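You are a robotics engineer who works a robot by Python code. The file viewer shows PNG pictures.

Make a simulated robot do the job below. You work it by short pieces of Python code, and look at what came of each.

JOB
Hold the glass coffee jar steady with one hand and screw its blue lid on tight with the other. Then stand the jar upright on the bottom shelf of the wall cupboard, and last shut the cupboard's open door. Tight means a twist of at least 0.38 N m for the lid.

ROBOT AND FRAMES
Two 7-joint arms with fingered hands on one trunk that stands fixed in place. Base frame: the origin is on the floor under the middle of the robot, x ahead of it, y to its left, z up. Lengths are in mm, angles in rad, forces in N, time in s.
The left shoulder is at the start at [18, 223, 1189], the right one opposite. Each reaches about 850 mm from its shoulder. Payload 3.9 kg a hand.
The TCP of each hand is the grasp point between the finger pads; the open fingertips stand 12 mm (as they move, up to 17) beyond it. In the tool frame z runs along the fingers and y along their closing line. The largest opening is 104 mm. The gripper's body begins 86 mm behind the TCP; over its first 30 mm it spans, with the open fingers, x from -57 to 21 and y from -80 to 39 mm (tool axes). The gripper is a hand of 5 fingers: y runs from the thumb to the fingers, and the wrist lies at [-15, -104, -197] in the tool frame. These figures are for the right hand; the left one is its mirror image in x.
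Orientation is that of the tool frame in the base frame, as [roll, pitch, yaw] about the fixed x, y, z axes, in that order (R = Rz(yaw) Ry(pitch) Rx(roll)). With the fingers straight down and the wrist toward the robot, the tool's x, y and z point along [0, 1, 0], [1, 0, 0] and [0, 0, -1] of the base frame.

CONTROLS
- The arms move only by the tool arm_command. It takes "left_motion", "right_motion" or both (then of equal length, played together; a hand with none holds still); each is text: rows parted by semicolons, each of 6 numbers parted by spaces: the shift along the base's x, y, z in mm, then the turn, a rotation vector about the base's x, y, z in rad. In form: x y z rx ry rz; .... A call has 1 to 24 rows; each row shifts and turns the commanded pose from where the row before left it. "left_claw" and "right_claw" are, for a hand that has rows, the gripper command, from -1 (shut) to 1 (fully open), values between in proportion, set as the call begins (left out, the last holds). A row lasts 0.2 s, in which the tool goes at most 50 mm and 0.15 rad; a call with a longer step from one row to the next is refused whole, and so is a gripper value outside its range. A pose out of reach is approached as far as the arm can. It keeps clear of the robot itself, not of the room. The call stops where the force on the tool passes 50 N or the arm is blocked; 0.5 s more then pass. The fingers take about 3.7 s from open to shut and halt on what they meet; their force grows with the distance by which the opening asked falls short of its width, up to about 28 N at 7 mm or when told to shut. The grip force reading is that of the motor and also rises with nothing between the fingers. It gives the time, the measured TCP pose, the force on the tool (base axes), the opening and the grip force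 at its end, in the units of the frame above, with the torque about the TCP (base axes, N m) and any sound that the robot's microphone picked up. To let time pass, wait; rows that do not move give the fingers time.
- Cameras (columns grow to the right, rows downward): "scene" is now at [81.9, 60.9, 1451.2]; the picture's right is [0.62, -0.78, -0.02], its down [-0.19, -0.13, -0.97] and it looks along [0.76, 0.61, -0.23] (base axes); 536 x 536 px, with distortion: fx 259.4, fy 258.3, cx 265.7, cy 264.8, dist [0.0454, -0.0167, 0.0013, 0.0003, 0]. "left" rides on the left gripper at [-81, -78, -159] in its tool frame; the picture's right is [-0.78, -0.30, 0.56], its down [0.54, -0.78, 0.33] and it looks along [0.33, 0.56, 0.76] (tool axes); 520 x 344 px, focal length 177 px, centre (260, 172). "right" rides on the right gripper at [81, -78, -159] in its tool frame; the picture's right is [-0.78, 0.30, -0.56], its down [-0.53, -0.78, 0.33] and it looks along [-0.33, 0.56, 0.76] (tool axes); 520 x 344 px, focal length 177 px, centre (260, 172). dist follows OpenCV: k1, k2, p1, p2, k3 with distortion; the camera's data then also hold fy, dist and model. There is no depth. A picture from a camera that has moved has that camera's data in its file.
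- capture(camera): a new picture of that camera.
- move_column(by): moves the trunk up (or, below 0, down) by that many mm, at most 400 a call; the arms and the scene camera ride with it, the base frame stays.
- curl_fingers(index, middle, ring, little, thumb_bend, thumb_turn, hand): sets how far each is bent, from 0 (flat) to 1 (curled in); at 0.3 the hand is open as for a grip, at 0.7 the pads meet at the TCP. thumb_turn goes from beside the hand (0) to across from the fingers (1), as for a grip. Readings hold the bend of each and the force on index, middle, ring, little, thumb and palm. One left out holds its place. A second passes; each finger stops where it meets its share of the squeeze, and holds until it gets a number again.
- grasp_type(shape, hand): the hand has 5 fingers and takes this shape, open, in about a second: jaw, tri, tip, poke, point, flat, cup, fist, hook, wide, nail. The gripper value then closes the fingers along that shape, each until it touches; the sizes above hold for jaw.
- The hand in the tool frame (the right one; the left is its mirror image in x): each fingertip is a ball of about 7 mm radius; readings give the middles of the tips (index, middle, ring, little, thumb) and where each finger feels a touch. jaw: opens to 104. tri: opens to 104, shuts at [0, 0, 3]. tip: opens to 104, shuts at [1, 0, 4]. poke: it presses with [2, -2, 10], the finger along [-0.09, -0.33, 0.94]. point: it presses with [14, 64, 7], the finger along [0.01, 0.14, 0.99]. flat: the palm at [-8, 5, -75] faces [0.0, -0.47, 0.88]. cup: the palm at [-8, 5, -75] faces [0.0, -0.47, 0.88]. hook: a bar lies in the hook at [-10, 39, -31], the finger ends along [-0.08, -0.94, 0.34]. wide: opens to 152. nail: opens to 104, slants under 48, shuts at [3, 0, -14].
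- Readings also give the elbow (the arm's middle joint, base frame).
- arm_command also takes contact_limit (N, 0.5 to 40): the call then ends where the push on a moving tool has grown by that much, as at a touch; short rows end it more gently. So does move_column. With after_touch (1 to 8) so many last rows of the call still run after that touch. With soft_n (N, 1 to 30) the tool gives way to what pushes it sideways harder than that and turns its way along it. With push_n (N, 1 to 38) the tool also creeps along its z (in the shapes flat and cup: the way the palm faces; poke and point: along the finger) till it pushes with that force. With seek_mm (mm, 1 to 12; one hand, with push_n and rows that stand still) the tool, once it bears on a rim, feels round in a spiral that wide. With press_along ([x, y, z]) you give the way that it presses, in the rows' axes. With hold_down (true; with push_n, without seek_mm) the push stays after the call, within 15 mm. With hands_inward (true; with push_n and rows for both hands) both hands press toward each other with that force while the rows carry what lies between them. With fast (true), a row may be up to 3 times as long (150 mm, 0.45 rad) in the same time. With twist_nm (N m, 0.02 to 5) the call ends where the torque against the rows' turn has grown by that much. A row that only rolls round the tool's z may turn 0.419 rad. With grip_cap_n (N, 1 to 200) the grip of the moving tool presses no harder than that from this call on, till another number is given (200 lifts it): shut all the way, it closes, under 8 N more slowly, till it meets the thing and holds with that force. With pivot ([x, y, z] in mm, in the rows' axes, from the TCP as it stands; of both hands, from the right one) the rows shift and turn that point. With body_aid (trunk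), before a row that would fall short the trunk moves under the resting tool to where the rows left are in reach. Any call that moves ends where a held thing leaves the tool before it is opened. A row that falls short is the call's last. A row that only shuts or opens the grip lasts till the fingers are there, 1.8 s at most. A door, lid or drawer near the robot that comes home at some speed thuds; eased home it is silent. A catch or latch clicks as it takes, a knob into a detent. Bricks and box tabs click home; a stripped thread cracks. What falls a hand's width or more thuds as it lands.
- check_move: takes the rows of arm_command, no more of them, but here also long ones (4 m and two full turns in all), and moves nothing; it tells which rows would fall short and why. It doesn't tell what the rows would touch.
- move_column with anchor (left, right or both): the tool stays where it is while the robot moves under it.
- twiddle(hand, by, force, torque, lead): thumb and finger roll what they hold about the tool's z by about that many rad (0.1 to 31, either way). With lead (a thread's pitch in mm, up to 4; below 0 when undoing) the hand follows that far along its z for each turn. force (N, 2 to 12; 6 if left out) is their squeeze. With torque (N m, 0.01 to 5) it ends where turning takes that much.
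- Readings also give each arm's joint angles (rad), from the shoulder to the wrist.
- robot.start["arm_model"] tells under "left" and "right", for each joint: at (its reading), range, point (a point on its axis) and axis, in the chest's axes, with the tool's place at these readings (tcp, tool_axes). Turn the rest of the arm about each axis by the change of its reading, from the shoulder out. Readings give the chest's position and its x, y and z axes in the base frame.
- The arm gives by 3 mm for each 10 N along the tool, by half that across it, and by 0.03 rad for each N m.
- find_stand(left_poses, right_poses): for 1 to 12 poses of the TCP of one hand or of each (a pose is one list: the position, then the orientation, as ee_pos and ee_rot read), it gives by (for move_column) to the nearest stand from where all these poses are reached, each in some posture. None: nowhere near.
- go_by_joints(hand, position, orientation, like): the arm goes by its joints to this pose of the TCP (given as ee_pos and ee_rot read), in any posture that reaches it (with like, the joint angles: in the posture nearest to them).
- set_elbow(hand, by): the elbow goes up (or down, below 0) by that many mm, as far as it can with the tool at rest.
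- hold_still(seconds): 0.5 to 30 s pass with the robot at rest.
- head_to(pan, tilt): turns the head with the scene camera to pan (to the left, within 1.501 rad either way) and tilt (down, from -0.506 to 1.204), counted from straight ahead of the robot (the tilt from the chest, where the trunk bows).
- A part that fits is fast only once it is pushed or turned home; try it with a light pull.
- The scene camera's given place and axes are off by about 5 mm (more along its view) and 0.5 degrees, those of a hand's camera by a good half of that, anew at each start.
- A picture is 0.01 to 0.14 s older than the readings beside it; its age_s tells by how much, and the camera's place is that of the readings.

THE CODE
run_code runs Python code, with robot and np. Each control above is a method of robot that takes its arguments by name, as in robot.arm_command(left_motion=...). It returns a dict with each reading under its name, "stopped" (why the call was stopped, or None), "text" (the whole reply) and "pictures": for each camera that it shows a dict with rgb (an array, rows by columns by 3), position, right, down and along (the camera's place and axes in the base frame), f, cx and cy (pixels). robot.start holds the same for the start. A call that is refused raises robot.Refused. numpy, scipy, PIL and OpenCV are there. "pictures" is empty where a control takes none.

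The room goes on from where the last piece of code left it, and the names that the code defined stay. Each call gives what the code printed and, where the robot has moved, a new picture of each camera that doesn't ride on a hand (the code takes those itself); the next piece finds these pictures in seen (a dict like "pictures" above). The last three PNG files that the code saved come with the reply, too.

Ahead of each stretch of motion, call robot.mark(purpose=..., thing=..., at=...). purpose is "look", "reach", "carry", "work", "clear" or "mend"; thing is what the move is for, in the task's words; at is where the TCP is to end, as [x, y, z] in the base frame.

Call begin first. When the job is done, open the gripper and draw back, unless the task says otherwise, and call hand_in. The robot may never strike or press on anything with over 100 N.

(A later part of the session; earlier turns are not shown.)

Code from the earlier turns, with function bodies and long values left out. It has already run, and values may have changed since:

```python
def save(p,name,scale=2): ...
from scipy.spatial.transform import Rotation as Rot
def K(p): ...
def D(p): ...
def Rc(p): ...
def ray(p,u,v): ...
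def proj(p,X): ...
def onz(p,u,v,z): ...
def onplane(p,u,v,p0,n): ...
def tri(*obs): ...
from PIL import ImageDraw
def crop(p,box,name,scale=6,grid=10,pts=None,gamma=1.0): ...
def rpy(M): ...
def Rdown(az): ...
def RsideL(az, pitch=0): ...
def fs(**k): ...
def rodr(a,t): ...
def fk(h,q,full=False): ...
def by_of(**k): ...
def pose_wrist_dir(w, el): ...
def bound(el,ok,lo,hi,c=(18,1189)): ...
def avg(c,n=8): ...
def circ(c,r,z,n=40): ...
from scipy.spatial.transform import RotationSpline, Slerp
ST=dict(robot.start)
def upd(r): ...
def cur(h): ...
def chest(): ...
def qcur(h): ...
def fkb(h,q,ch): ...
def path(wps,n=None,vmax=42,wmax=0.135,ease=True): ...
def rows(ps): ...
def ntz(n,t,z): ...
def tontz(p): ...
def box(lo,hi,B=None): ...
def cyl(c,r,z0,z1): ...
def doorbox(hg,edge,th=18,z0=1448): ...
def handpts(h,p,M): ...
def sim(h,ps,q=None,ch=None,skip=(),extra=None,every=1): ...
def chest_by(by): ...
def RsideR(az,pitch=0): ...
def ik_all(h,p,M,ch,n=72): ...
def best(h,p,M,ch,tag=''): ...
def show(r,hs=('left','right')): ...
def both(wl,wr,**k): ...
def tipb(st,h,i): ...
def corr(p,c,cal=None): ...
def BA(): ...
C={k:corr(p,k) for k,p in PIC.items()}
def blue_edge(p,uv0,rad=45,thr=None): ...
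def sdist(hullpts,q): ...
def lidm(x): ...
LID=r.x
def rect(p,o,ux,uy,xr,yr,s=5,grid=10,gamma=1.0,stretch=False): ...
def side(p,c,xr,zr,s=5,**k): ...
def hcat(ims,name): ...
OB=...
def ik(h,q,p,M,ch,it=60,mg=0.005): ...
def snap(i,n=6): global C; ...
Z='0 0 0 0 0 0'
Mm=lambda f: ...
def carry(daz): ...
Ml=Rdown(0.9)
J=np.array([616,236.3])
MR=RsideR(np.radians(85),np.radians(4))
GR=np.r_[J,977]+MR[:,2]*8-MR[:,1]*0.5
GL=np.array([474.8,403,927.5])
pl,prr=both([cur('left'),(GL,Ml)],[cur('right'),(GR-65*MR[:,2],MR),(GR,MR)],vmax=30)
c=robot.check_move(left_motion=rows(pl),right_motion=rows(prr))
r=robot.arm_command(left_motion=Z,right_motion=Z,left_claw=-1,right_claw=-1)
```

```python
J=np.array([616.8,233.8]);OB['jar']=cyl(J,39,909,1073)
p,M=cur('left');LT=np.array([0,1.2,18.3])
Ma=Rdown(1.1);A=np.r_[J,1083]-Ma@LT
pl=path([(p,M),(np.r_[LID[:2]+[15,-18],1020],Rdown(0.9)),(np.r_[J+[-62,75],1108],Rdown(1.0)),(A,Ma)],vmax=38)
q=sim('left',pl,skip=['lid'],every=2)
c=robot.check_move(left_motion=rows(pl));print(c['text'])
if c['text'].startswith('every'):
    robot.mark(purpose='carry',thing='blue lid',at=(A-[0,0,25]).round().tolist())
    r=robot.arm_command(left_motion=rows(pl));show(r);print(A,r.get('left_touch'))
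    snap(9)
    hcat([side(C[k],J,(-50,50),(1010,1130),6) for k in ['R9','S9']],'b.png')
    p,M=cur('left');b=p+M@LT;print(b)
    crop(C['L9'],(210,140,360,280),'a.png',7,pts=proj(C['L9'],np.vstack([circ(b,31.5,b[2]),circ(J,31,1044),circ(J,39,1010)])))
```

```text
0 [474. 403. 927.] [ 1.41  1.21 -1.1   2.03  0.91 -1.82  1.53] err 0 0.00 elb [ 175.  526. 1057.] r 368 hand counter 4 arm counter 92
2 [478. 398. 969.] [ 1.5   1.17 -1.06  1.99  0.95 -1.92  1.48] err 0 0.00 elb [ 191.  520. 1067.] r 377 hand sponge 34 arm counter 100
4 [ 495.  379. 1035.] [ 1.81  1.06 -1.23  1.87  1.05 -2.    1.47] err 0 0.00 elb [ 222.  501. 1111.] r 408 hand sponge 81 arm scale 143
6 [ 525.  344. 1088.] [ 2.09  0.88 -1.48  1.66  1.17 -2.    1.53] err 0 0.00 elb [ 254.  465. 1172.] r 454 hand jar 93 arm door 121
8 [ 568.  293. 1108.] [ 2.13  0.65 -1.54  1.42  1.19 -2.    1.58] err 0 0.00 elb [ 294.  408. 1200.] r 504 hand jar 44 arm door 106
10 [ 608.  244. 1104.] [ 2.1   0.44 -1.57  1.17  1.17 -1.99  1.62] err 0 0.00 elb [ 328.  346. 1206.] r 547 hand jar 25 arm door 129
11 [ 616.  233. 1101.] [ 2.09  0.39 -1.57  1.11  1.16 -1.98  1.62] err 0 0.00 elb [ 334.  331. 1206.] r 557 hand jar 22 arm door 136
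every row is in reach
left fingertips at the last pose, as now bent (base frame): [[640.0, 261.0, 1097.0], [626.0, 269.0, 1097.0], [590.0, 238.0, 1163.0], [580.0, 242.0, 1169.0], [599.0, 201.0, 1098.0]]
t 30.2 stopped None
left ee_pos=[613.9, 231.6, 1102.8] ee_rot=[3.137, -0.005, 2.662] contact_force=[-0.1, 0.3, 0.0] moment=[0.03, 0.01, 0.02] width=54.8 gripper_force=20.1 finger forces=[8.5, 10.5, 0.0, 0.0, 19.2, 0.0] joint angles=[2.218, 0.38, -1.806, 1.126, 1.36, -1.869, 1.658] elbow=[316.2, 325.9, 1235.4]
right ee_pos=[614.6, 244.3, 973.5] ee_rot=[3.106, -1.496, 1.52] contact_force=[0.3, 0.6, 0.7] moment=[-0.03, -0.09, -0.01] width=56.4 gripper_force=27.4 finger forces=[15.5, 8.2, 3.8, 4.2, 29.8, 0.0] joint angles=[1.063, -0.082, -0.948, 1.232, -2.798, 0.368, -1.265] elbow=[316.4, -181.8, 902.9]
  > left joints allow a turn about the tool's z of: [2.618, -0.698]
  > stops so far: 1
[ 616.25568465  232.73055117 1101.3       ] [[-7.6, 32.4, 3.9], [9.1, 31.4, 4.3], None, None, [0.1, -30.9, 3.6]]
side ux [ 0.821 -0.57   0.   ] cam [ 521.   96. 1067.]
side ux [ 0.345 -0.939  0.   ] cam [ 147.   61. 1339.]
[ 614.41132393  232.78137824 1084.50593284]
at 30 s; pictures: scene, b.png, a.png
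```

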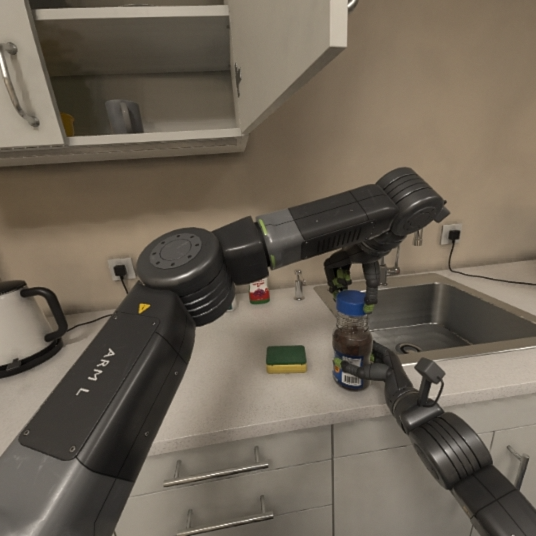

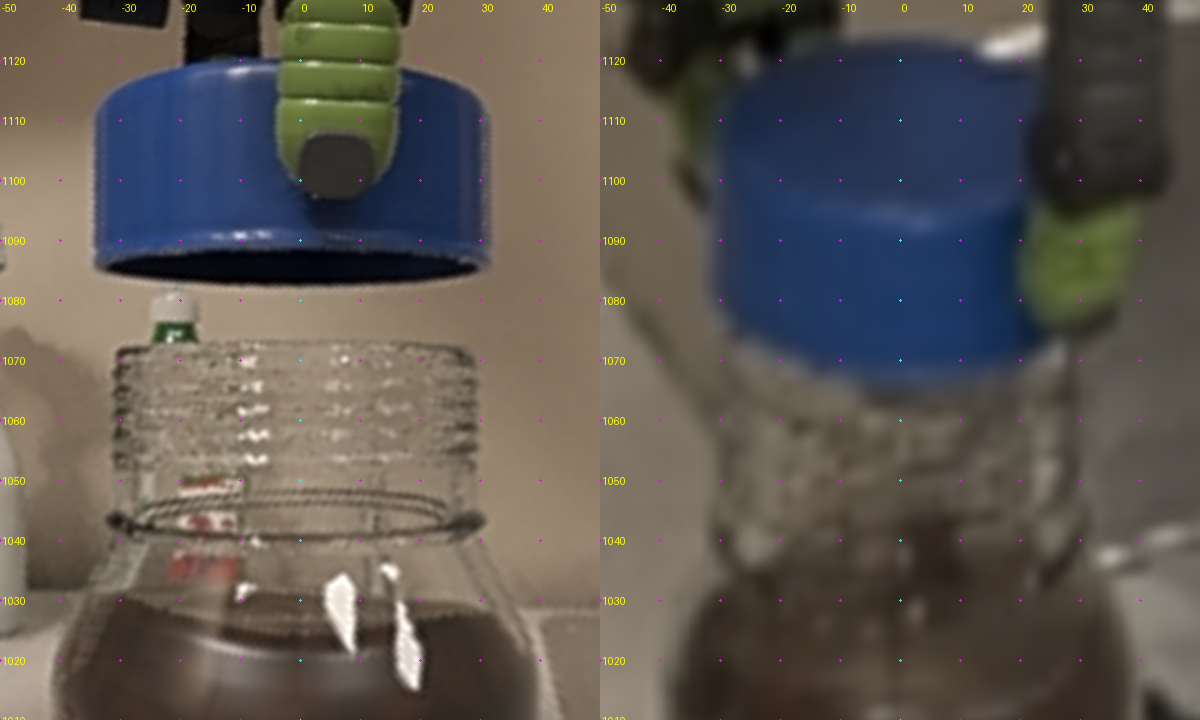

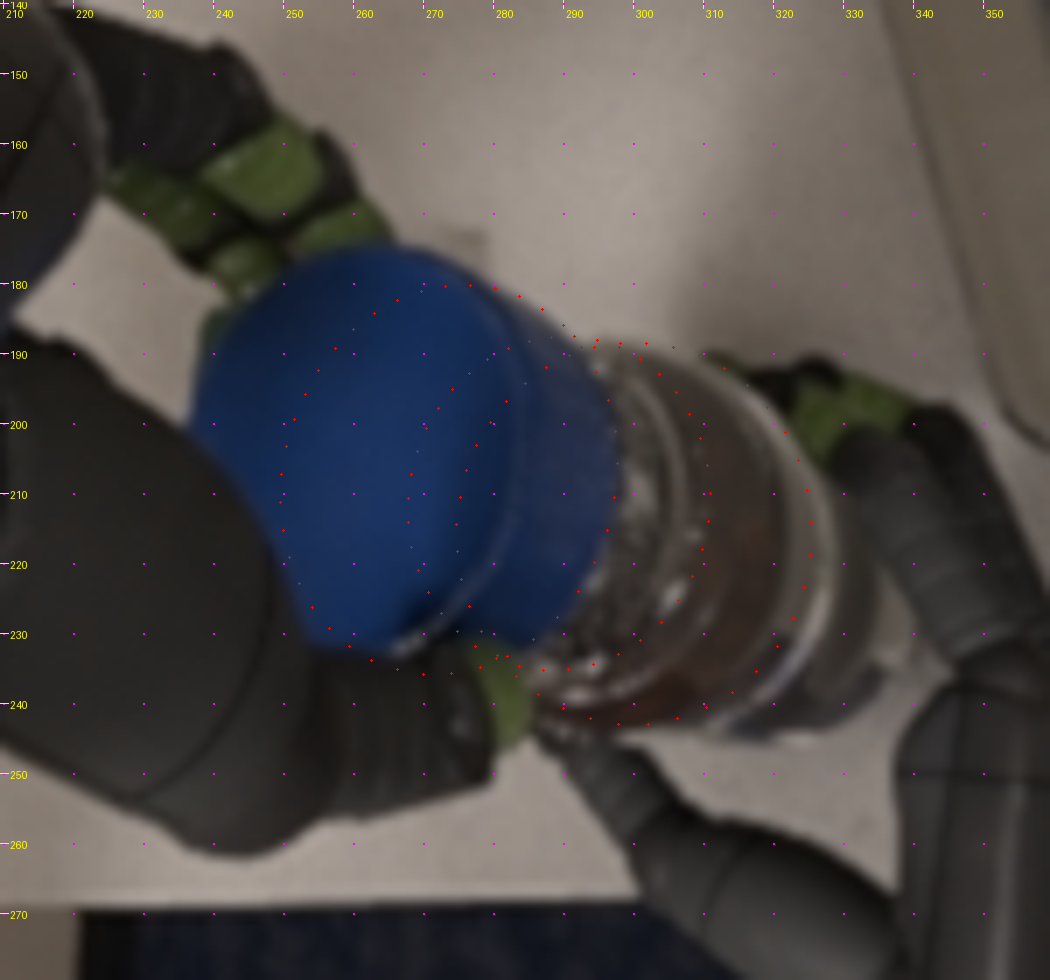

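```python
r=robot.arm_command(left_motion='; '.join(['0.5 0.15 -5 0 0 0']*2+['0 0 -2 0 0 0']*13),contact_limit=3);show(r);print(r.get('left_touch'))
snap(10)
hcat([side(C[k],J,(-50,50),(1010,1130),6) for k in ['R10','S10']],'b.png')
```

```text
t 31.9 stopped stopped in row 6 (left hand): the force on the tool changed by as much as was asked; the commanded pose now lies on the row's line, as far along as the tool got
left ee_pos=[617.3, 232.2, 1088.1] ee_rot=[3.137, -0.004, 2.662] contact_force=[0.0, -1.0, 0.1] moment=[0.03, 0.04, -0.04] width=54.6 gripper_force=19.8 finger forces=[8.6, 11.1, 0.1, 0.1, 19.5, 0.0] joint angles=[2.194, 0.391, -1.805, 1.147, 1.346, -1.854, 1.679] elbow=[319.2, 329.2, 1230.8]
right ee_pos=[614.6, 244.2, 973.6] ee_rot=[3.13, -1.496, 1.497] contact_force=[0.2, 0.5, 0.5] moment=[-0.03, -0.02, 0.01] width=56.6 gripper_force=27.7 finger forces=[15.7, 8.2, 3.8, 4.1, 29.9, 0.0] joint angles=[1.063, -0.082, -0.948, 1.232, -2.798, 0.37, -1.265] elbow=[316.7, -179.1, 907.1]
  > left joints allow a turn about the tool's z of: [2.618, -0.698]
  > stops so far: 1
  > stopped in row 6 (left hand): the force on the tool changed by as much as was asked; the commanded pose now lies on the row's line, as far along as the tool got
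[[-7.2, 32.2, 4.2], [8.4, 33.4, 4.2], None, None, [1.3, -31.2, 3.6]]
side ux [ 0.822 -0.569  0.   ] cam [ 521.   96. 1067.]
side ux [ 0.345 -0.939  0.   ] cam [ 147.   61. 1340.]
at 32 s; pictures: scene, b.png
```

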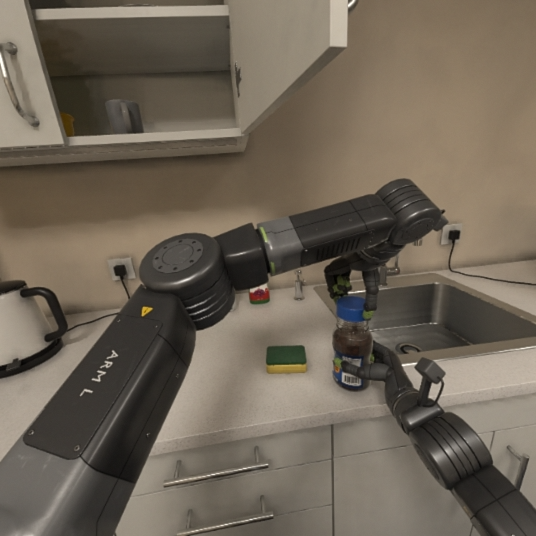

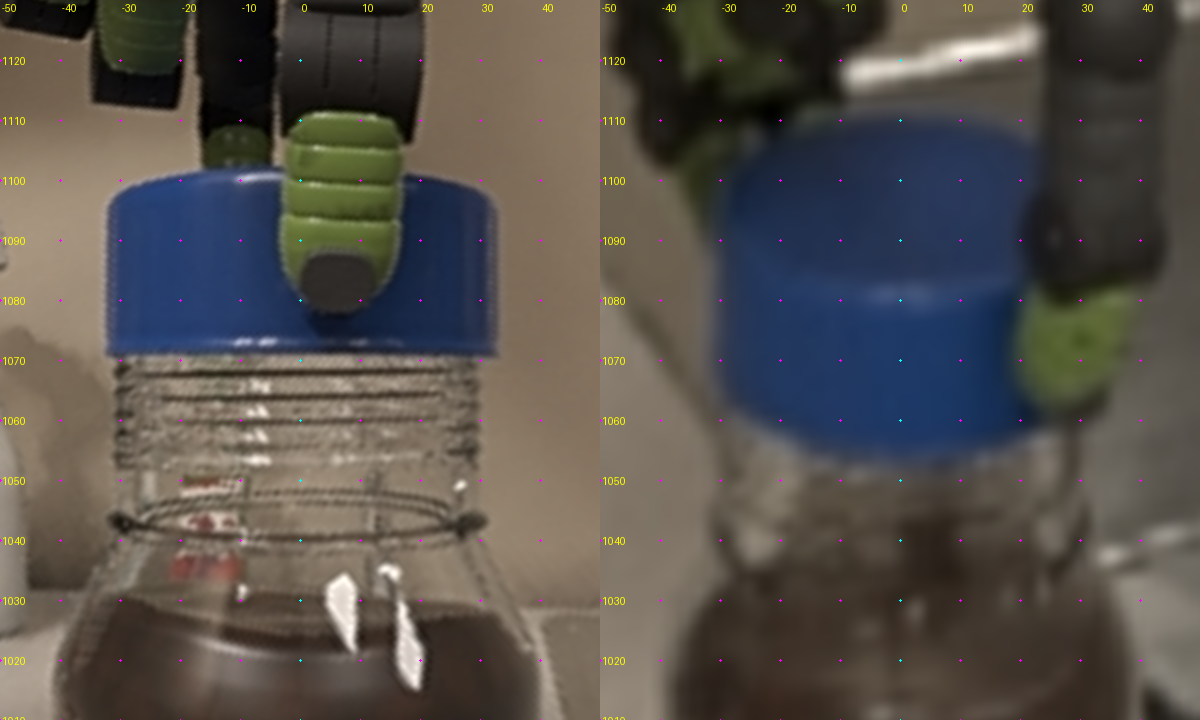

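```python
snap(10,16)
hcat([side(C[k],J,(-42,42),(1030,1105),8,grid=5) for k in ['R10','S10']],'b.png')
X_=np.array([1.,0,0]);Y_=np.array([0,1.,0])
def top(p,c,z,r,s=6):
    im=rect(p,[c[0],c[1],z],X_,Y_,(-50,50),(-50,50),s,stretch=True,gamma=0.8);d=ImageDraw.Draw(im)
    for a in np.linspace(0,2*np.pi,60):
        x=(50+r*np.cos(a))*s;y=(50+r*np.sin(a))*s;d.ellipse([x-1,y-1,x+1,y+1],fill=(255,0,0))
    return im
hcat([top(C['L10'],J,1071,31.8),top(C['L10'],J,1043.5,31)],'a.png')
```

```text
side ux [ 0.822 -0.569  0.   ] cam [ 521.   96. 1067.]
side ux [ 0.345 -0.939  0.   ] cam [ 147.   61. 1340.]
at 32 s; pictures: b.png, a.png
```

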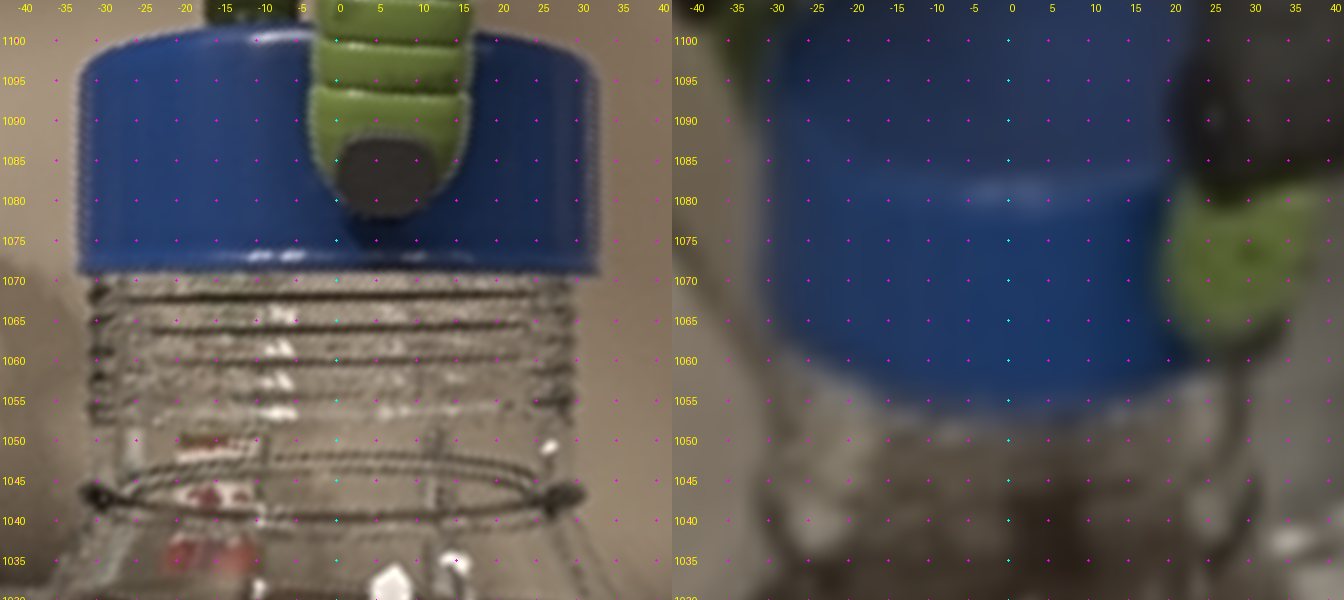

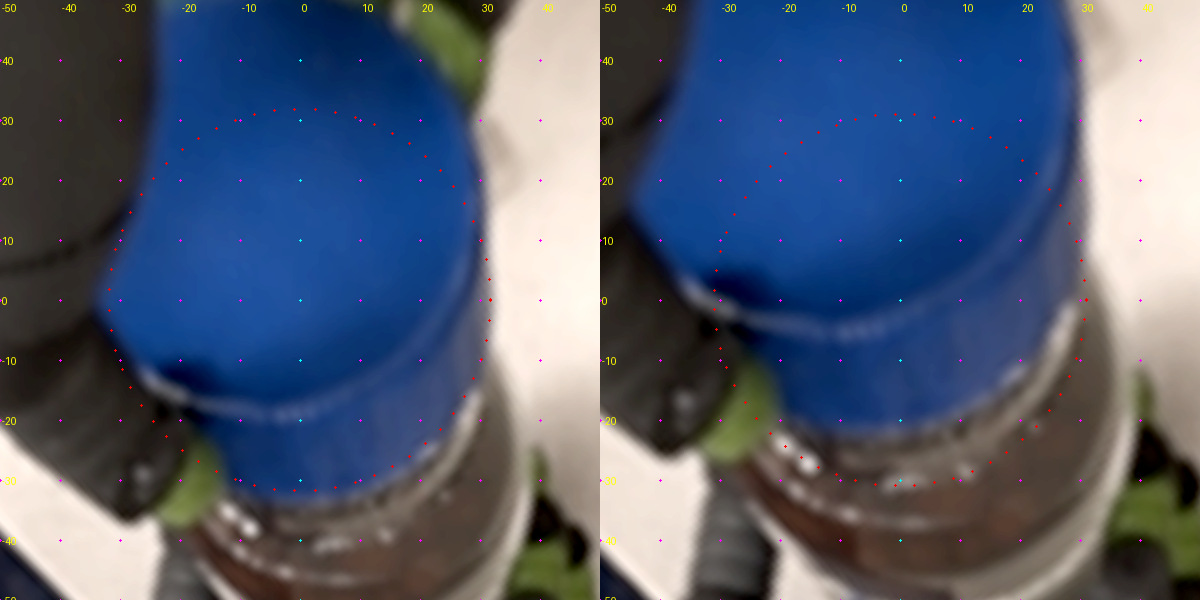

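```python
r=robot.arm_command(left_motion='; '.join(['-0.9 0.5 0 0 0 0']+['0 0 -1.2 0 0 0']*3+['0 0 -2 0 0 0']*10),contact_limit=4);show(r);print(r.get('left_touch'))
snap(11)
hcat([side(C[k],J,(-42,42),(1030,1105),8,grid=5) for k in ['R11','S11']],'b.png')
```

```text
t 35.3 stopped stopped in row 14 (left hand): the force on the tool changed by as much as was asked; the commanded pose now lies on the row's line, as far along as the tool got
left ee_pos=[617.0, 233.1, 1070.5] ee_rot=[3.14, 0.001, 2.664] contact_force=[-1.6, -1.7, 2.5] moment=[-0.13, 0.08, 0.02] width=54.5 gripper_force=20.2 finger forces=[8.7, 9.8, 0.1, 0.0, 20.1, 0.0] joint angles=[2.166, 0.414, -1.799, 1.189, 1.333, -1.841, 1.71] elbow=[322.8, 339.2, 1224.8]
right ee_pos=[614.9, 244.2, 973.5] ee_rot=[3.093, -1.493, 1.534] contact_force=[0.4, 0.4, -1.0] moment=[-0.02, -0.1, -0.04] width=56.4 gripper_force=28.2 finger forces=[16.5, 8.0, 3.8, 4.0, 29.0, 0.0] joint angles=[1.063, -0.082, -0.948, 1.229, -2.798, 0.368, -1.265] elbow=[316.7, -179.1, 907.1]
  > left joints allow a turn about the tool's z of: [2.618, -0.698]
  > stops so far: 1
  > stopped in row 14 (left hand): the force on the tool changed by as much as was asked; the commanded pose now lies on the row's line, as far along as the tool got
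[[-8.1, 32.3, 3.7], [8.0, 30.9, 4.3], None, None, [0.3, -31.4, 2.6]]
side ux [ 0.822 -0.569  0.   ] cam [ 521.   96. 1067.]
side ux [ 0.345 -0.939  0.   ] cam [ 147.   61. 1340.]
at 35 s; pictures: scene, b.png
```

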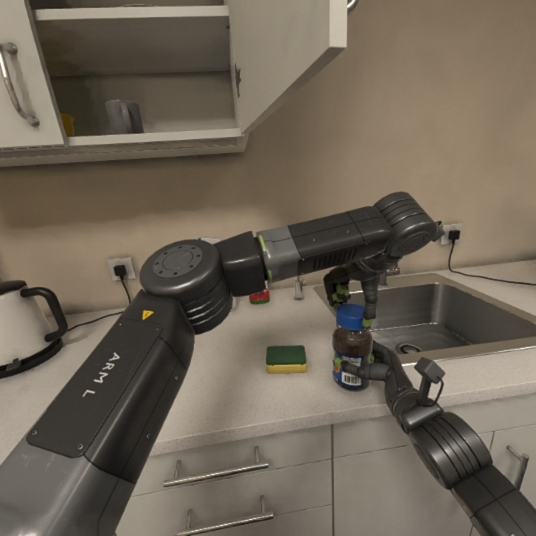

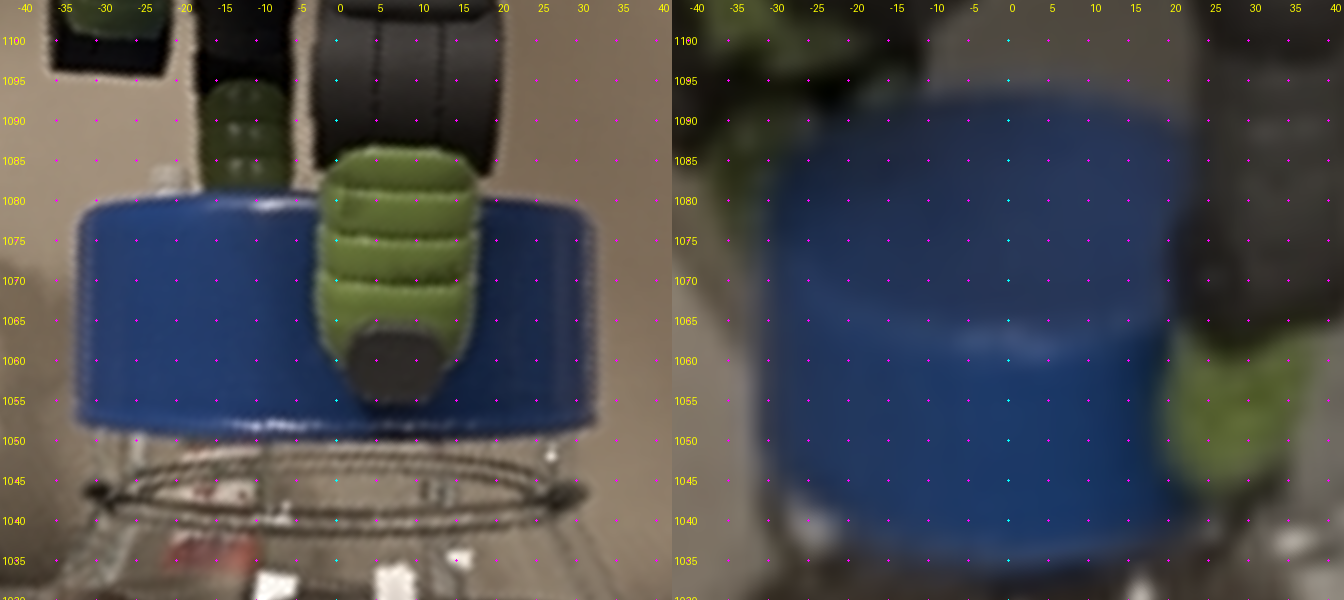

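```python
robot.mark(purpose='work',thing='blue lid',at=[617,233,1067])
p,M=cur('left')
piv=(M@np.array([0,0.6,0])).round(2).tolist()
st=[0.06,0.12]+[0.148]*14+[0.11,0.05]
r=robot.arm_command(left_motion='; '.join('0 0 0 0 0 %.3f'%-a for a in st),pivot=piv,push_n=4,twist_nm=0.3);show(r);print(r.get('left_touch'),sum(st))
snap(12)
hcat([side(C[k],J,(-50,50),(950,1105),5,grid=10) for k in ['R11','R12']],'b.png')
```

```text
t 39.3 stopped None
left ee_pos=[617.2, 235.4, 1067.9] ee_rot=[3.14, 0.0, 0.256] contact_force=[-1.4, -0.7, 3.7] moment=[0.07, 0.04, 0.06] width=54.5 gripper_force=20.2 finger forces=[9.3, 10.5, 0.0, 0.0, 19.6, 0.1] joint angles=[1.897, 0.565, -1.271, 0.803, 1.969, -1.63, -0.949] elbow=[325.8, 384.2, 1148.3]
right ee_pos=[614.9, 244.0, 973.5] ee_rot=[3.116, -1.493, 1.511] contact_force=[1.4, 0.4, 0.2] moment=[-0.03, -0.08, -0.05] width=56.4 gripper_force=27.8 finger forces=[16.3, 8.7, 4.4, 3.8, 29.3, 0.1] joint angles=[1.063, -0.082, -0.946, 1.23, -2.798, 0.37, -1.265] elbow=[316.7, -179.1, 907.1]
  > left joints allow a turn about the tool's z of: [0.349, -3.142]
  > stops so far: 1
[[-8.6, 31.9, 4.5], [7.2, 32.2, 3.7], None, None, [1.0, -31.2, 3.7]] 2.412
side ux [ 0.822 -0.569  0.   ] cam [ 521.   96. 1067.]
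side ux [ 0.822 -0.569  0.   ] cam [ 521.   96. 1067.]
at 39 s; pictures: scene, b.png
```

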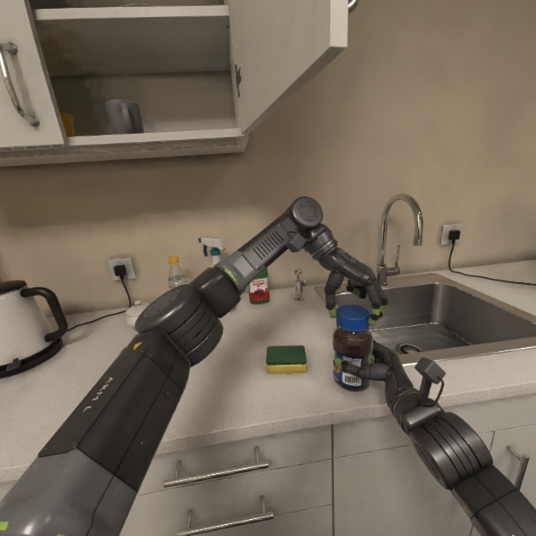

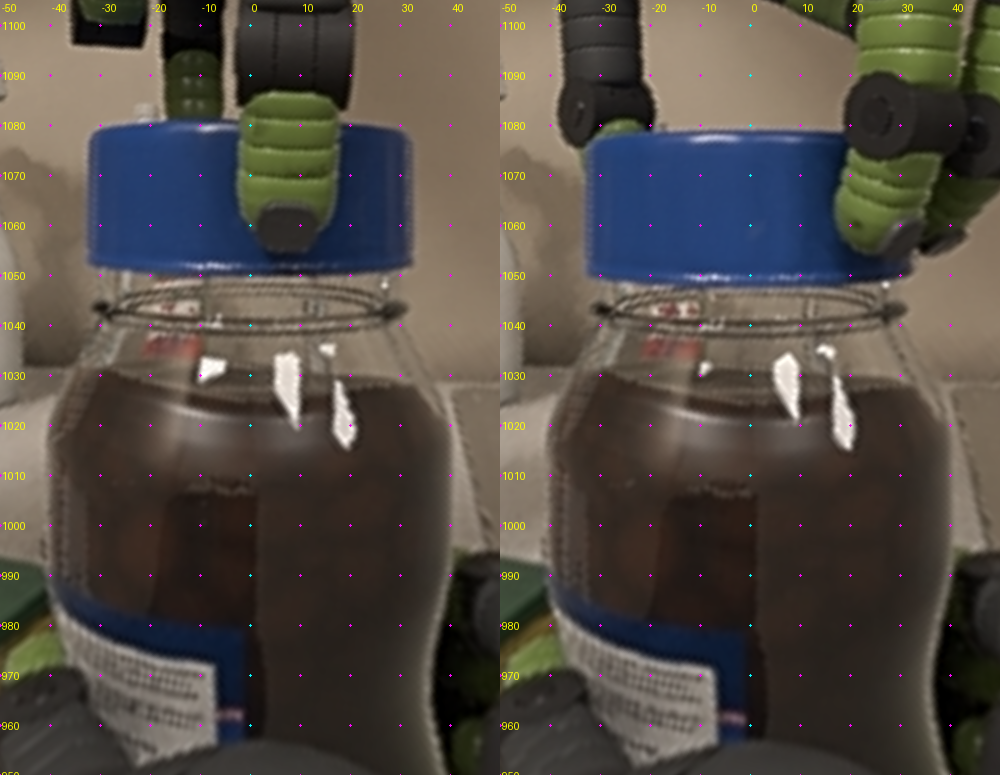

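```python
back=[0.1,0.2]+[0.27]*8+[0.18,0.08]
mv='; '.join('0 0 0 0 0 %.3f'%a for a in back)
c=robot.check_move(left_motion=mv);print(c['text'],sum(back))
if c['text'].startswith('every'):
    r=robot.arm_command(left_motion=Z,left_claw=0.55);show(r,['left'])
    if ST['left_width']>74:
        r=robot.arm_command(left_motion=mv,pivot=(np.r_[616.6,233.8,0]-np.r_[cur('left')[0][:2],0]).round(2).tolist());show(r,['left'])
        snap(13)
        hcat([side(C[k],J,(-55,55),(1010,1105),5,grid=10) for k in ['R13','S13']],'b.png')
```

```text
every row is in reach
left fingertips at the last pose, as now bent (base frame): [[631.0, 268.0, 1062.0], [615.0, 272.0, 1062.0], [591.0, 234.0, 1132.0], [579.0, 235.0, 1136.0], [611.0, 199.0, 1063.0]] 2.72
t 41.7 stopped None
left ee_pos=[616.7, 235.3, 1067.8] ee_rot=[3.141, 0.002, 0.256] contact_force=[0.1, -0.1, -0.4] moment=[0.02, -0.03, 0.02] width=82.5 gripper_force=0.0 finger forces=[0.1, 0.0, 0.1, 0.1, 0.0, 0.1] joint angles=[1.897, 0.567, -1.269, 0.808, 1.969, -1.632, -0.944] elbow=[323.1, 384.5, 1153.1]
  > left joints allow a turn about the tool's z of: [0.349, -3.142]
  > stops so far: 1
t 44.8 stopped None
left ee_pos=[615.9, 233.2, 1065.7] ee_rot=[3.139, -0.005, 2.974] contact_force=[-0.3, 0.1, -0.3] moment=[0.01, 0.0, 0.01] width=82.5 gripper_force=0.1 finger forces=[0.0, 0.0, 0.0, 0.0, 0.1, 0.0] joint angles=[2.18, 0.286, -1.927, 0.997, 1.461, -1.929, 1.913] elbow=[330.8, 298.5, 1229.3]
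  > left joints allow a turn about the tool's z of: [2.967, -0.349]
  > stops so far: 1
side ux [ 0.823 -0.568  0.   ] cam [ 521.   96. 1066.]
side ux [ 0.346 -0.938  0.   ] cam [ 147.   61. 1339.]
at 45 s; pictures: scene, b.png
```

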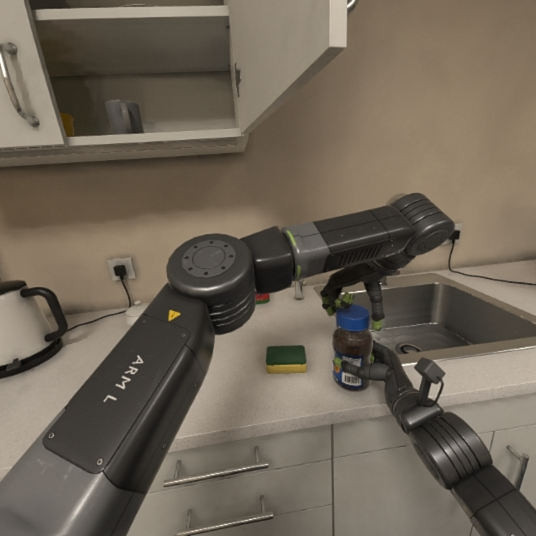

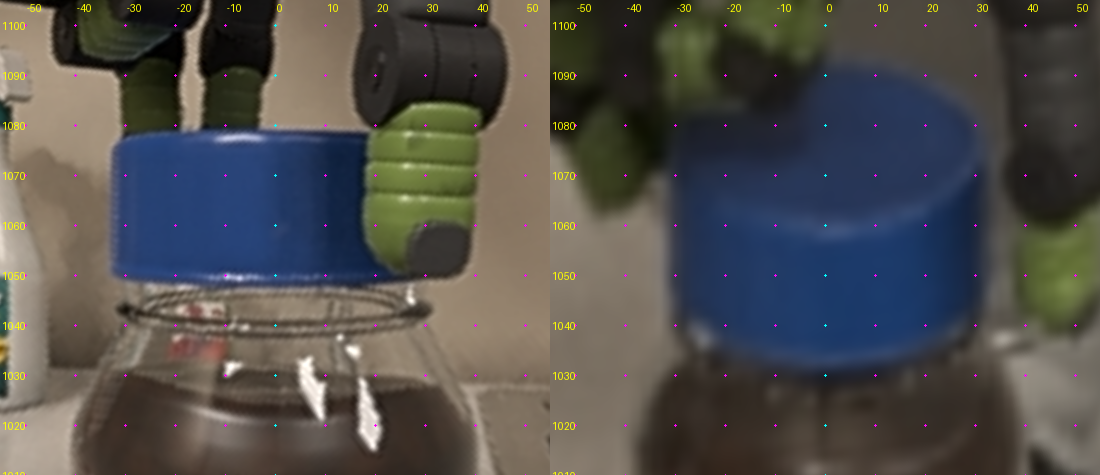

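```python
r=robot.arm_command(left_motion=Z,left_claw=-1,grip_cap_n=25);show(r);print(r.get('left_touch'))
p,M=cur('left');piv=(M@np.array([0,0.6,0])).round(2).tolist()
st=[0.06]+[0.118]*22+[0.06]
r=robot.arm_command(left_motion='; '.join('0 0 0 0 0 %.3f'%-a for a in st),pivot=piv,push_n=3,twist_nm=0.28);show(r);print(r.get('left_touch'),sum(st))
snap(14)
hcat([side(C[k],J,(-50,50),(950,1105),5,grid=10) for k in ['R13','R14']],'b.png')
```

```text
t 46.8 stopped None
left ee_pos=[615.8, 232.7, 1065.4] ee_rot=[3.141, -0.004, 2.972] contact_force=[0.6, 0.7, -0.2] moment=[-0.04, 0.03, -0.02] width=53.2 gripper_force=25.5 finger forces=[11.5, 12.6, 0.1, 0.0, 24.1, 0.1] joint angles=[2.18, 0.286, -1.925, 1.0, 1.461, -1.929, 1.913] elbow=[330.8, 298.5, 1229.3]
right ee_pos=[615.0, 244.1, 973.4] ee_rot=[3.074, -1.494, 1.551] contact_force=[-1.9, -0.1, 1.5] moment=[-0.01, -0.08, -0.05] width=56.4 gripper_force=28.1 finger forces=[15.6, 8.1, 3.7, 3.1, 29.4, 0.0] joint angles=[1.063, -0.082, -0.948, 1.229, -2.8, 0.367, -1.267] elbow=[315.4, -180.5, 899.2]
  > left joints allow a turn about the tool's z of: [2.967, -0.349]
  > stops so far: 1
[[-8.8, 33.2, 3.6], [7.8, 33.2, 3.8], None, None, [0.2, -30.2, 3.1]]
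t 51.3 stopped stopped in row 20 (left hand): the torque grew by the amount asked; the commanded pose is now the measured one
left ee_pos=[616.4, 234.2, 1064.6] ee_rot=[3.139, 0.0, 0.864] contact_force=[1.2, 0.6, 1.3] moment=[0.05, 0.04, 0.24] width=51.3 gripper_force=24.9 finger forces=[12.1, 13.2, 0.0, 0.0, 25.7, 0.0] joint angles=[1.979, 0.757, -1.47, 1.243, 1.796, -1.281, -0.188] elbow=[286.3, 431.6, 1158.9]
right ee_pos=[617.0, 244.1, 973.9] ee_rot=[3.051, -1.494, 1.562] contact_force=[-1.7, -1.4, 1.1] moment=[-0.01, -0.1, -0.24] width=56.4 gripper_force=28.1 finger forces=[15.6, 8.3, 3.6, 2.4, 30.3, 0.1] joint angles=[1.051, -0.091, -0.93, 1.236, -2.827, 0.379, -1.264] elbow=[313.6, -178.5, 900.1]
  > left joints allow a turn about the tool's z of: [0.873, -2.618]
  > stops so far: 1
  > stopped in row 20 (left hand): the torque grew by the amount asked; the commanded pose is now the measured one
[[-7.2, 32.8, 3.5], [8.7, 32.3, 4.5], None, None, [-0.2, -30.6, 3.2]] 2.7159999999999997
side ux [ 0.823 -0.568  0.   ] cam [ 521.   96. 1066.]
side ux [ 0.816 -0.577  0.   ] cam [ 520.   97. 1067.]
at 51 s; pictures: scene, b.png
```

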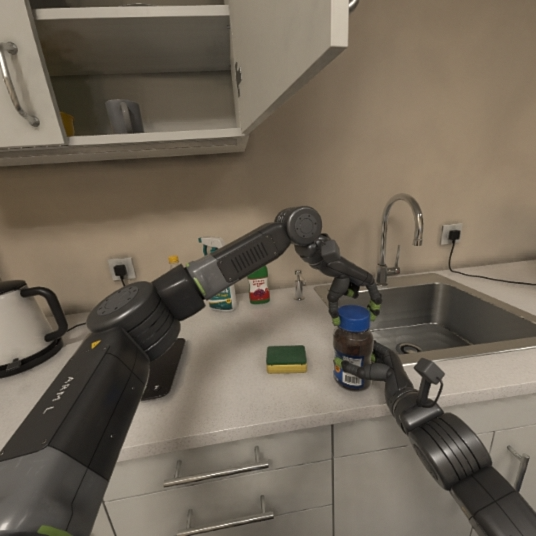

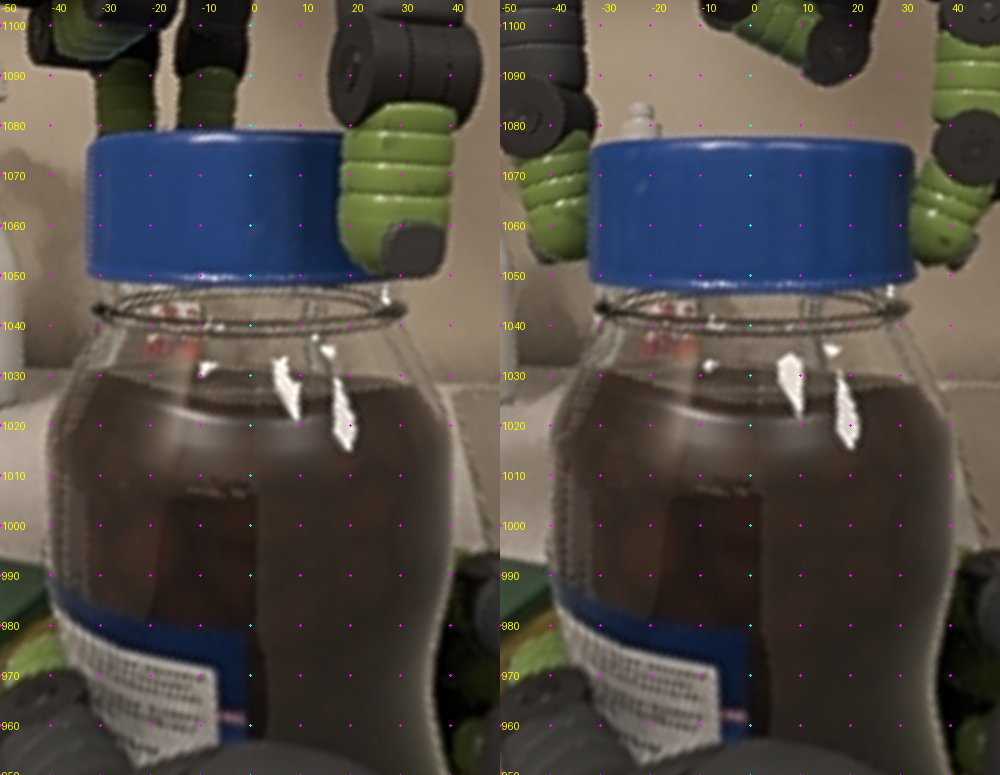

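```python
p,M=cur('left');piv=(M@np.array([0,0.6,0])).round(2).tolist()
r=robot.arm_command(left_motion='; '.join(['0 0 0 0 0 -0.03']*20),pivot=piv,twist_nm=0.32);show(r);print(r.get('left_touch'),r.get('right_touch'))
snap(15)
hcat([side(C[k],J,(-50,50),(950,1105),5,grid=10) for k in ['R14','R15']],'b.png')
```

```text
t 53.7 stopped stopped in row 6 (left hand): the torque grew by the amount asked; the commanded pose is now the measured one
left ee_pos=[616.3, 234.0, 1063.9] ee_rot=[3.14, 0.002, 0.745] contact_force=[-0.2, -1.9, 0.3] moment=[0.0, -0.03, 0.56] width=51.4 gripper_force=25.2 finger forces=[11.5, 14.7, 0.1, 0.0, 26.3, 0.0] joint angles=[1.955, 0.733, -1.429, 1.175, 1.852, -1.326, -0.344] elbow=[293.6, 429.0, 1155.2]
right ee_pos=[616.6, 244.1, 974.4] ee_rot=[3.057, -1.488, 1.528] contact_force=[0.1, 2.1, -0.4] moment=[-0.05, -0.04, -0.56] width=56.2 gripper_force=27.2 finger forces=[15.7, 8.7, 3.9, 2.5, 32.2, 0.0] joint angles=[1.025, -0.108, -0.897, 1.25, -2.889, 0.414, -1.255] elbow=[304.3, -171.8, 895.8]
  > left joints allow a turn about the tool's z of: [0.698, -2.618]
  > stops so far: 1
  > stopped in row 6 (left hand): the torque grew by the amount asked; the commanded pose is now the measured one
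[[-7.5, 32.3, 4.3], [8.3, 33.6, 3.3], None, None, [1.8, -31.1, 3.7]] [[6.5, 34.7, 3.3], [-11.5, 35.2, 2.9], [-26.8, 39.0, -0.9], [-41.8, 39.7, -12.4], [-0.5, -33.8, -6.4]]
side ux [ 0.816 -0.577  0.   ] cam [ 520.   97. 1067.]
side ux [ 0.802 -0.597  0.   ] cam [ 517.   99. 1066.]
at 54 s; pictures: scene, b.png
```

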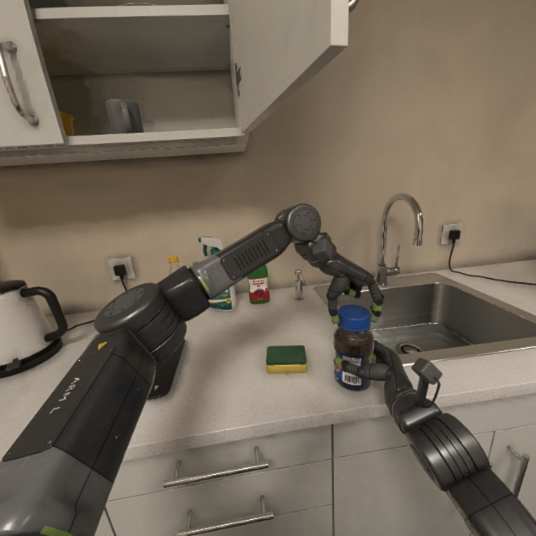

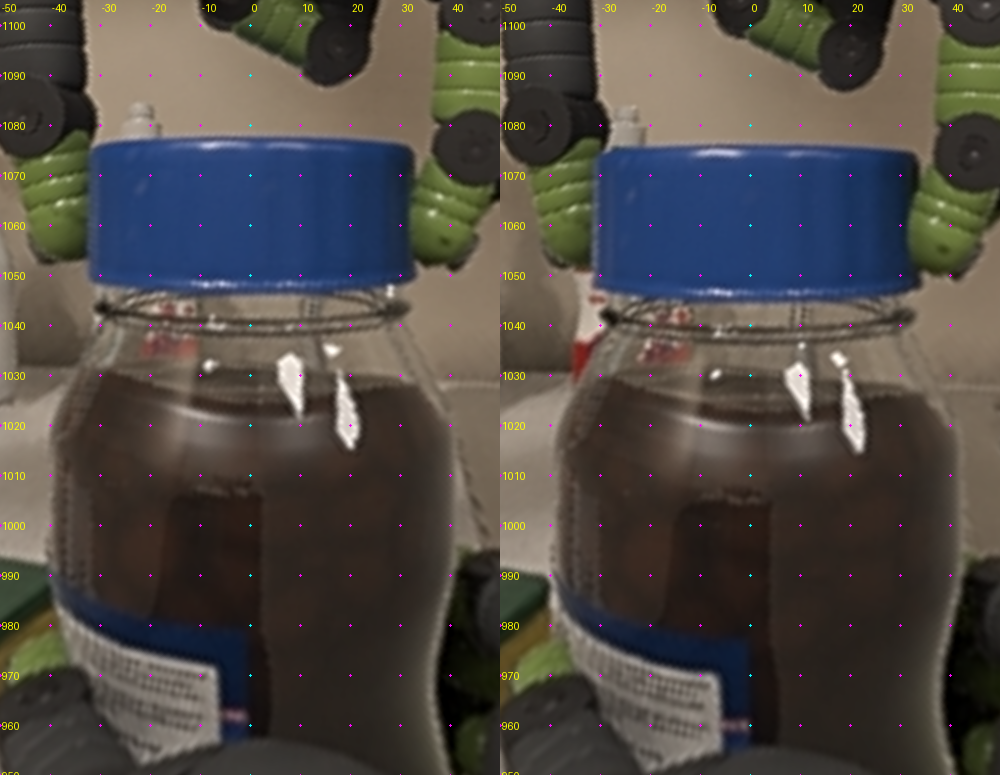

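```python
J=np.array([616.6,233.4]);OB['jar']=cyl(J,39,909,1040);OB['lid']=cyl(J,32,1040,1076)
import io,contextlib
def simq(*a,**k):
    f=io.StringIO()
    with contextlib.redirect_stdout(f): q=sim(*a,**k)
    ls=f.getvalue().strip().split('\n')
    hm=min(ls,key=lambda l:int(l.split()[-4]));am=min(ls,key=lambda l:int(l.split()[-1]));er=max(float(l.split('err')[1].split()[0]) for l in ls)
    print('   end:',ls[-1]);print('   min hand',hm.split()[0],hm.split()[-5:-3],'min arm',am.split()[0],am.split()[-2:],'maxerr',er);return q
p,M=cur('left')
def regrip(az,pt,z,dep=8):
    Mg=RsideL(np.radians(az),np.radians(pt));Gg=np.r_[J,z]+Mg[:,2]*dep-Mg[:,1]*1.5
    sl=Slerp([0,1],Rot.from_matrix([M,Mg]));zt=Mg[:,2].copy();zt[2]=0
    return path([(p,M),(p+[0,0,38]-8*zt,sl(.04).as_matrix()),(p+[0,0,45]-70*zt,sl(.45).as_matrix()),(Gg-80*zt+[0,0,55],sl(.85).as_matrix()),(Gg-55*zt+[0,0,12],Mg),(Gg,Mg)],vmax=30),Gg,Mg
for az,pt,z in [(-34,12,990),(-40,10,990),(-45,9,990),(-34,6,985),(-20,0,980),(-50,12,992)]:
    pl,Gg,Mg=regrip(az,pt,z);print(az,pt,z,len(pl));q=simq('left',pl[1:])
for b_ in (0,87):
  for az in (-50,-30,-10):
    Mg=RsideL(np.radians(az),np.radians(3));best('left',np.r_[J,980]+Mg[:,2]*8,Mg,chest_by(b_),f'by{b_} az{az}')
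```

```text
-34 12 990 21
   end: 19 [622. 228. 988.] [ 1.38  1.03 -1.43  2.05 -0.03 -1.08  2.97] err 0 0.00 elb [ 225.  497. 1029.] r 361 hand jar 10 arm counter 62
   min hand 17 ['sponge', '5'] min arm 19 ['counter', '62'] maxerr 0.0
-40 10 990 21
   end: 19 [622. 227. 989.] [ 1.31  1.08 -1.36  2.03 -0.07 -0.89  2.97] err 0 0.00 elb [ 209.  506. 1023.] r 367 hand sponge 10 arm counter 57
   min hand 17 ['sponge', '3'] min arm 19 ['counter', '57'] maxerr 0.0
-45 9 990 21
   end: 19 [621. 227. 989.] [ 1.23  1.11 -1.27  2.   -0.07 -0.74  2.94] err 0 0.00 elb [ 197.  510. 1016.] r 375 hand sponge 10 arm counter 50
   min hand 17 ['sponge', '3'] min arm 19 ['counter', '50'] maxerr 0.0
-34 6 985 22
   end: 20 [622. 228. 984.] [ 1.09  0.99 -1.14  2.04 -0.2  -1.03  2.96] err 0 0.00 elb [213. 490. 979.] r 365 hand jar 10 arm counter 16
   min hand 18 ['sponge', '-5'] min arm 20 ['counter', '16'] maxerr 0.0
-20 0 980 23
   end: 21 [624. 229. 980.] [ 0.96  0.8  -1.06  2.   -0.44 -1.33  2.99] err 0 0.00 elb [234. 448. 929.] r 375 hand jar 9 arm counter -12
   min hand 19 ['sponge', '8'] min arm 21 ['counter', '-12'] maxerr 0.0
-50 12 992 20
   end: 18 [620. 226. 990.] [ 1.25  1.13 -1.25  1.97  0.08 -0.61  2.78] err 0 0.00 elb [ 192.  515. 1023.] r 382 hand jar 10 arm counter 57
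   min hand 16 ['sponge', '8'] min arm 18 ['counter', '57'] maxerr 0.0
by0 az-50 1 mg 0.59 [ 1.25  0.96 -1.78  1.64  2.28  0.67  0.72] [ 207.  482. 1116.] elbow z 883 1191
by0 az-50 -1 mg 0.87 [ 0.34  0.52 -0.27  1.64  0.4  -0.27  1.73] [125. 383. 923.] elbow z 883 1191
by0 az-30 1 mg 0.34 [ 0.52  0.67 -0.75  1.74  2.52  0.81 -0.18] [156. 418. 963.] elbow z 879 1176
by0 az-30 -1 mg 0.68 [ 0.29  0.28 -0.22  1.74 -0.48 -0.55  2.3 ] [119. 310. 889.] elbow z 875 1190
by0 az-10 1 mg 0.64 [ 0.4   0.25 -0.46  1.67  2.23  1.02 -0.44] [150. 296. 898.] elbow z 880 1056
by0 az-10 -1 mg 0.44 [ 0.33  0.08 -0.26  1.67 -1.   -0.85  2.56] [134. 243. 883.] elbow z 880 1197
by87 az-50 1 mg 1.08 [ 0.46  0.68 -0.79  1.35  1.76  0.25  0.65] [ 140.  419. 1047.] elbow z 965 1215
by87 az-50 -1 mg 0.86 [ 0.29  0.46 -0.35  1.35  1.25 -0.03  0.82] [117. 363. 997.] elbow z 965 1215
by87 az-30 1 mg 0.68 [ 0.28  0.4  -0.48  1.46  2.18  0.51 -0.14] [116. 343. 987.] elbow z 957 1216
by87 az-30 -1 mg 0.54 [ 1.17  0.67 -2.03  1.46 -0.56 -1.16 -2.43] [ 248.  413. 1170.] elbow z 957 1216
by87 az-10 1 mg 0.71 [ 0.41  0.34 -0.72  1.39  2.15  1.05 -0.04] [153. 320. 996.] elbow z 962 1125
by87 az-10 -1 mg 0.49 [ 1.19  0.48 -2.05  1.39 -0.22 -1.51 -2.51] [ 279.  360. 1164.] elbow z 962 1219
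at 54 s; pictures: none, as the robot has not moved
```

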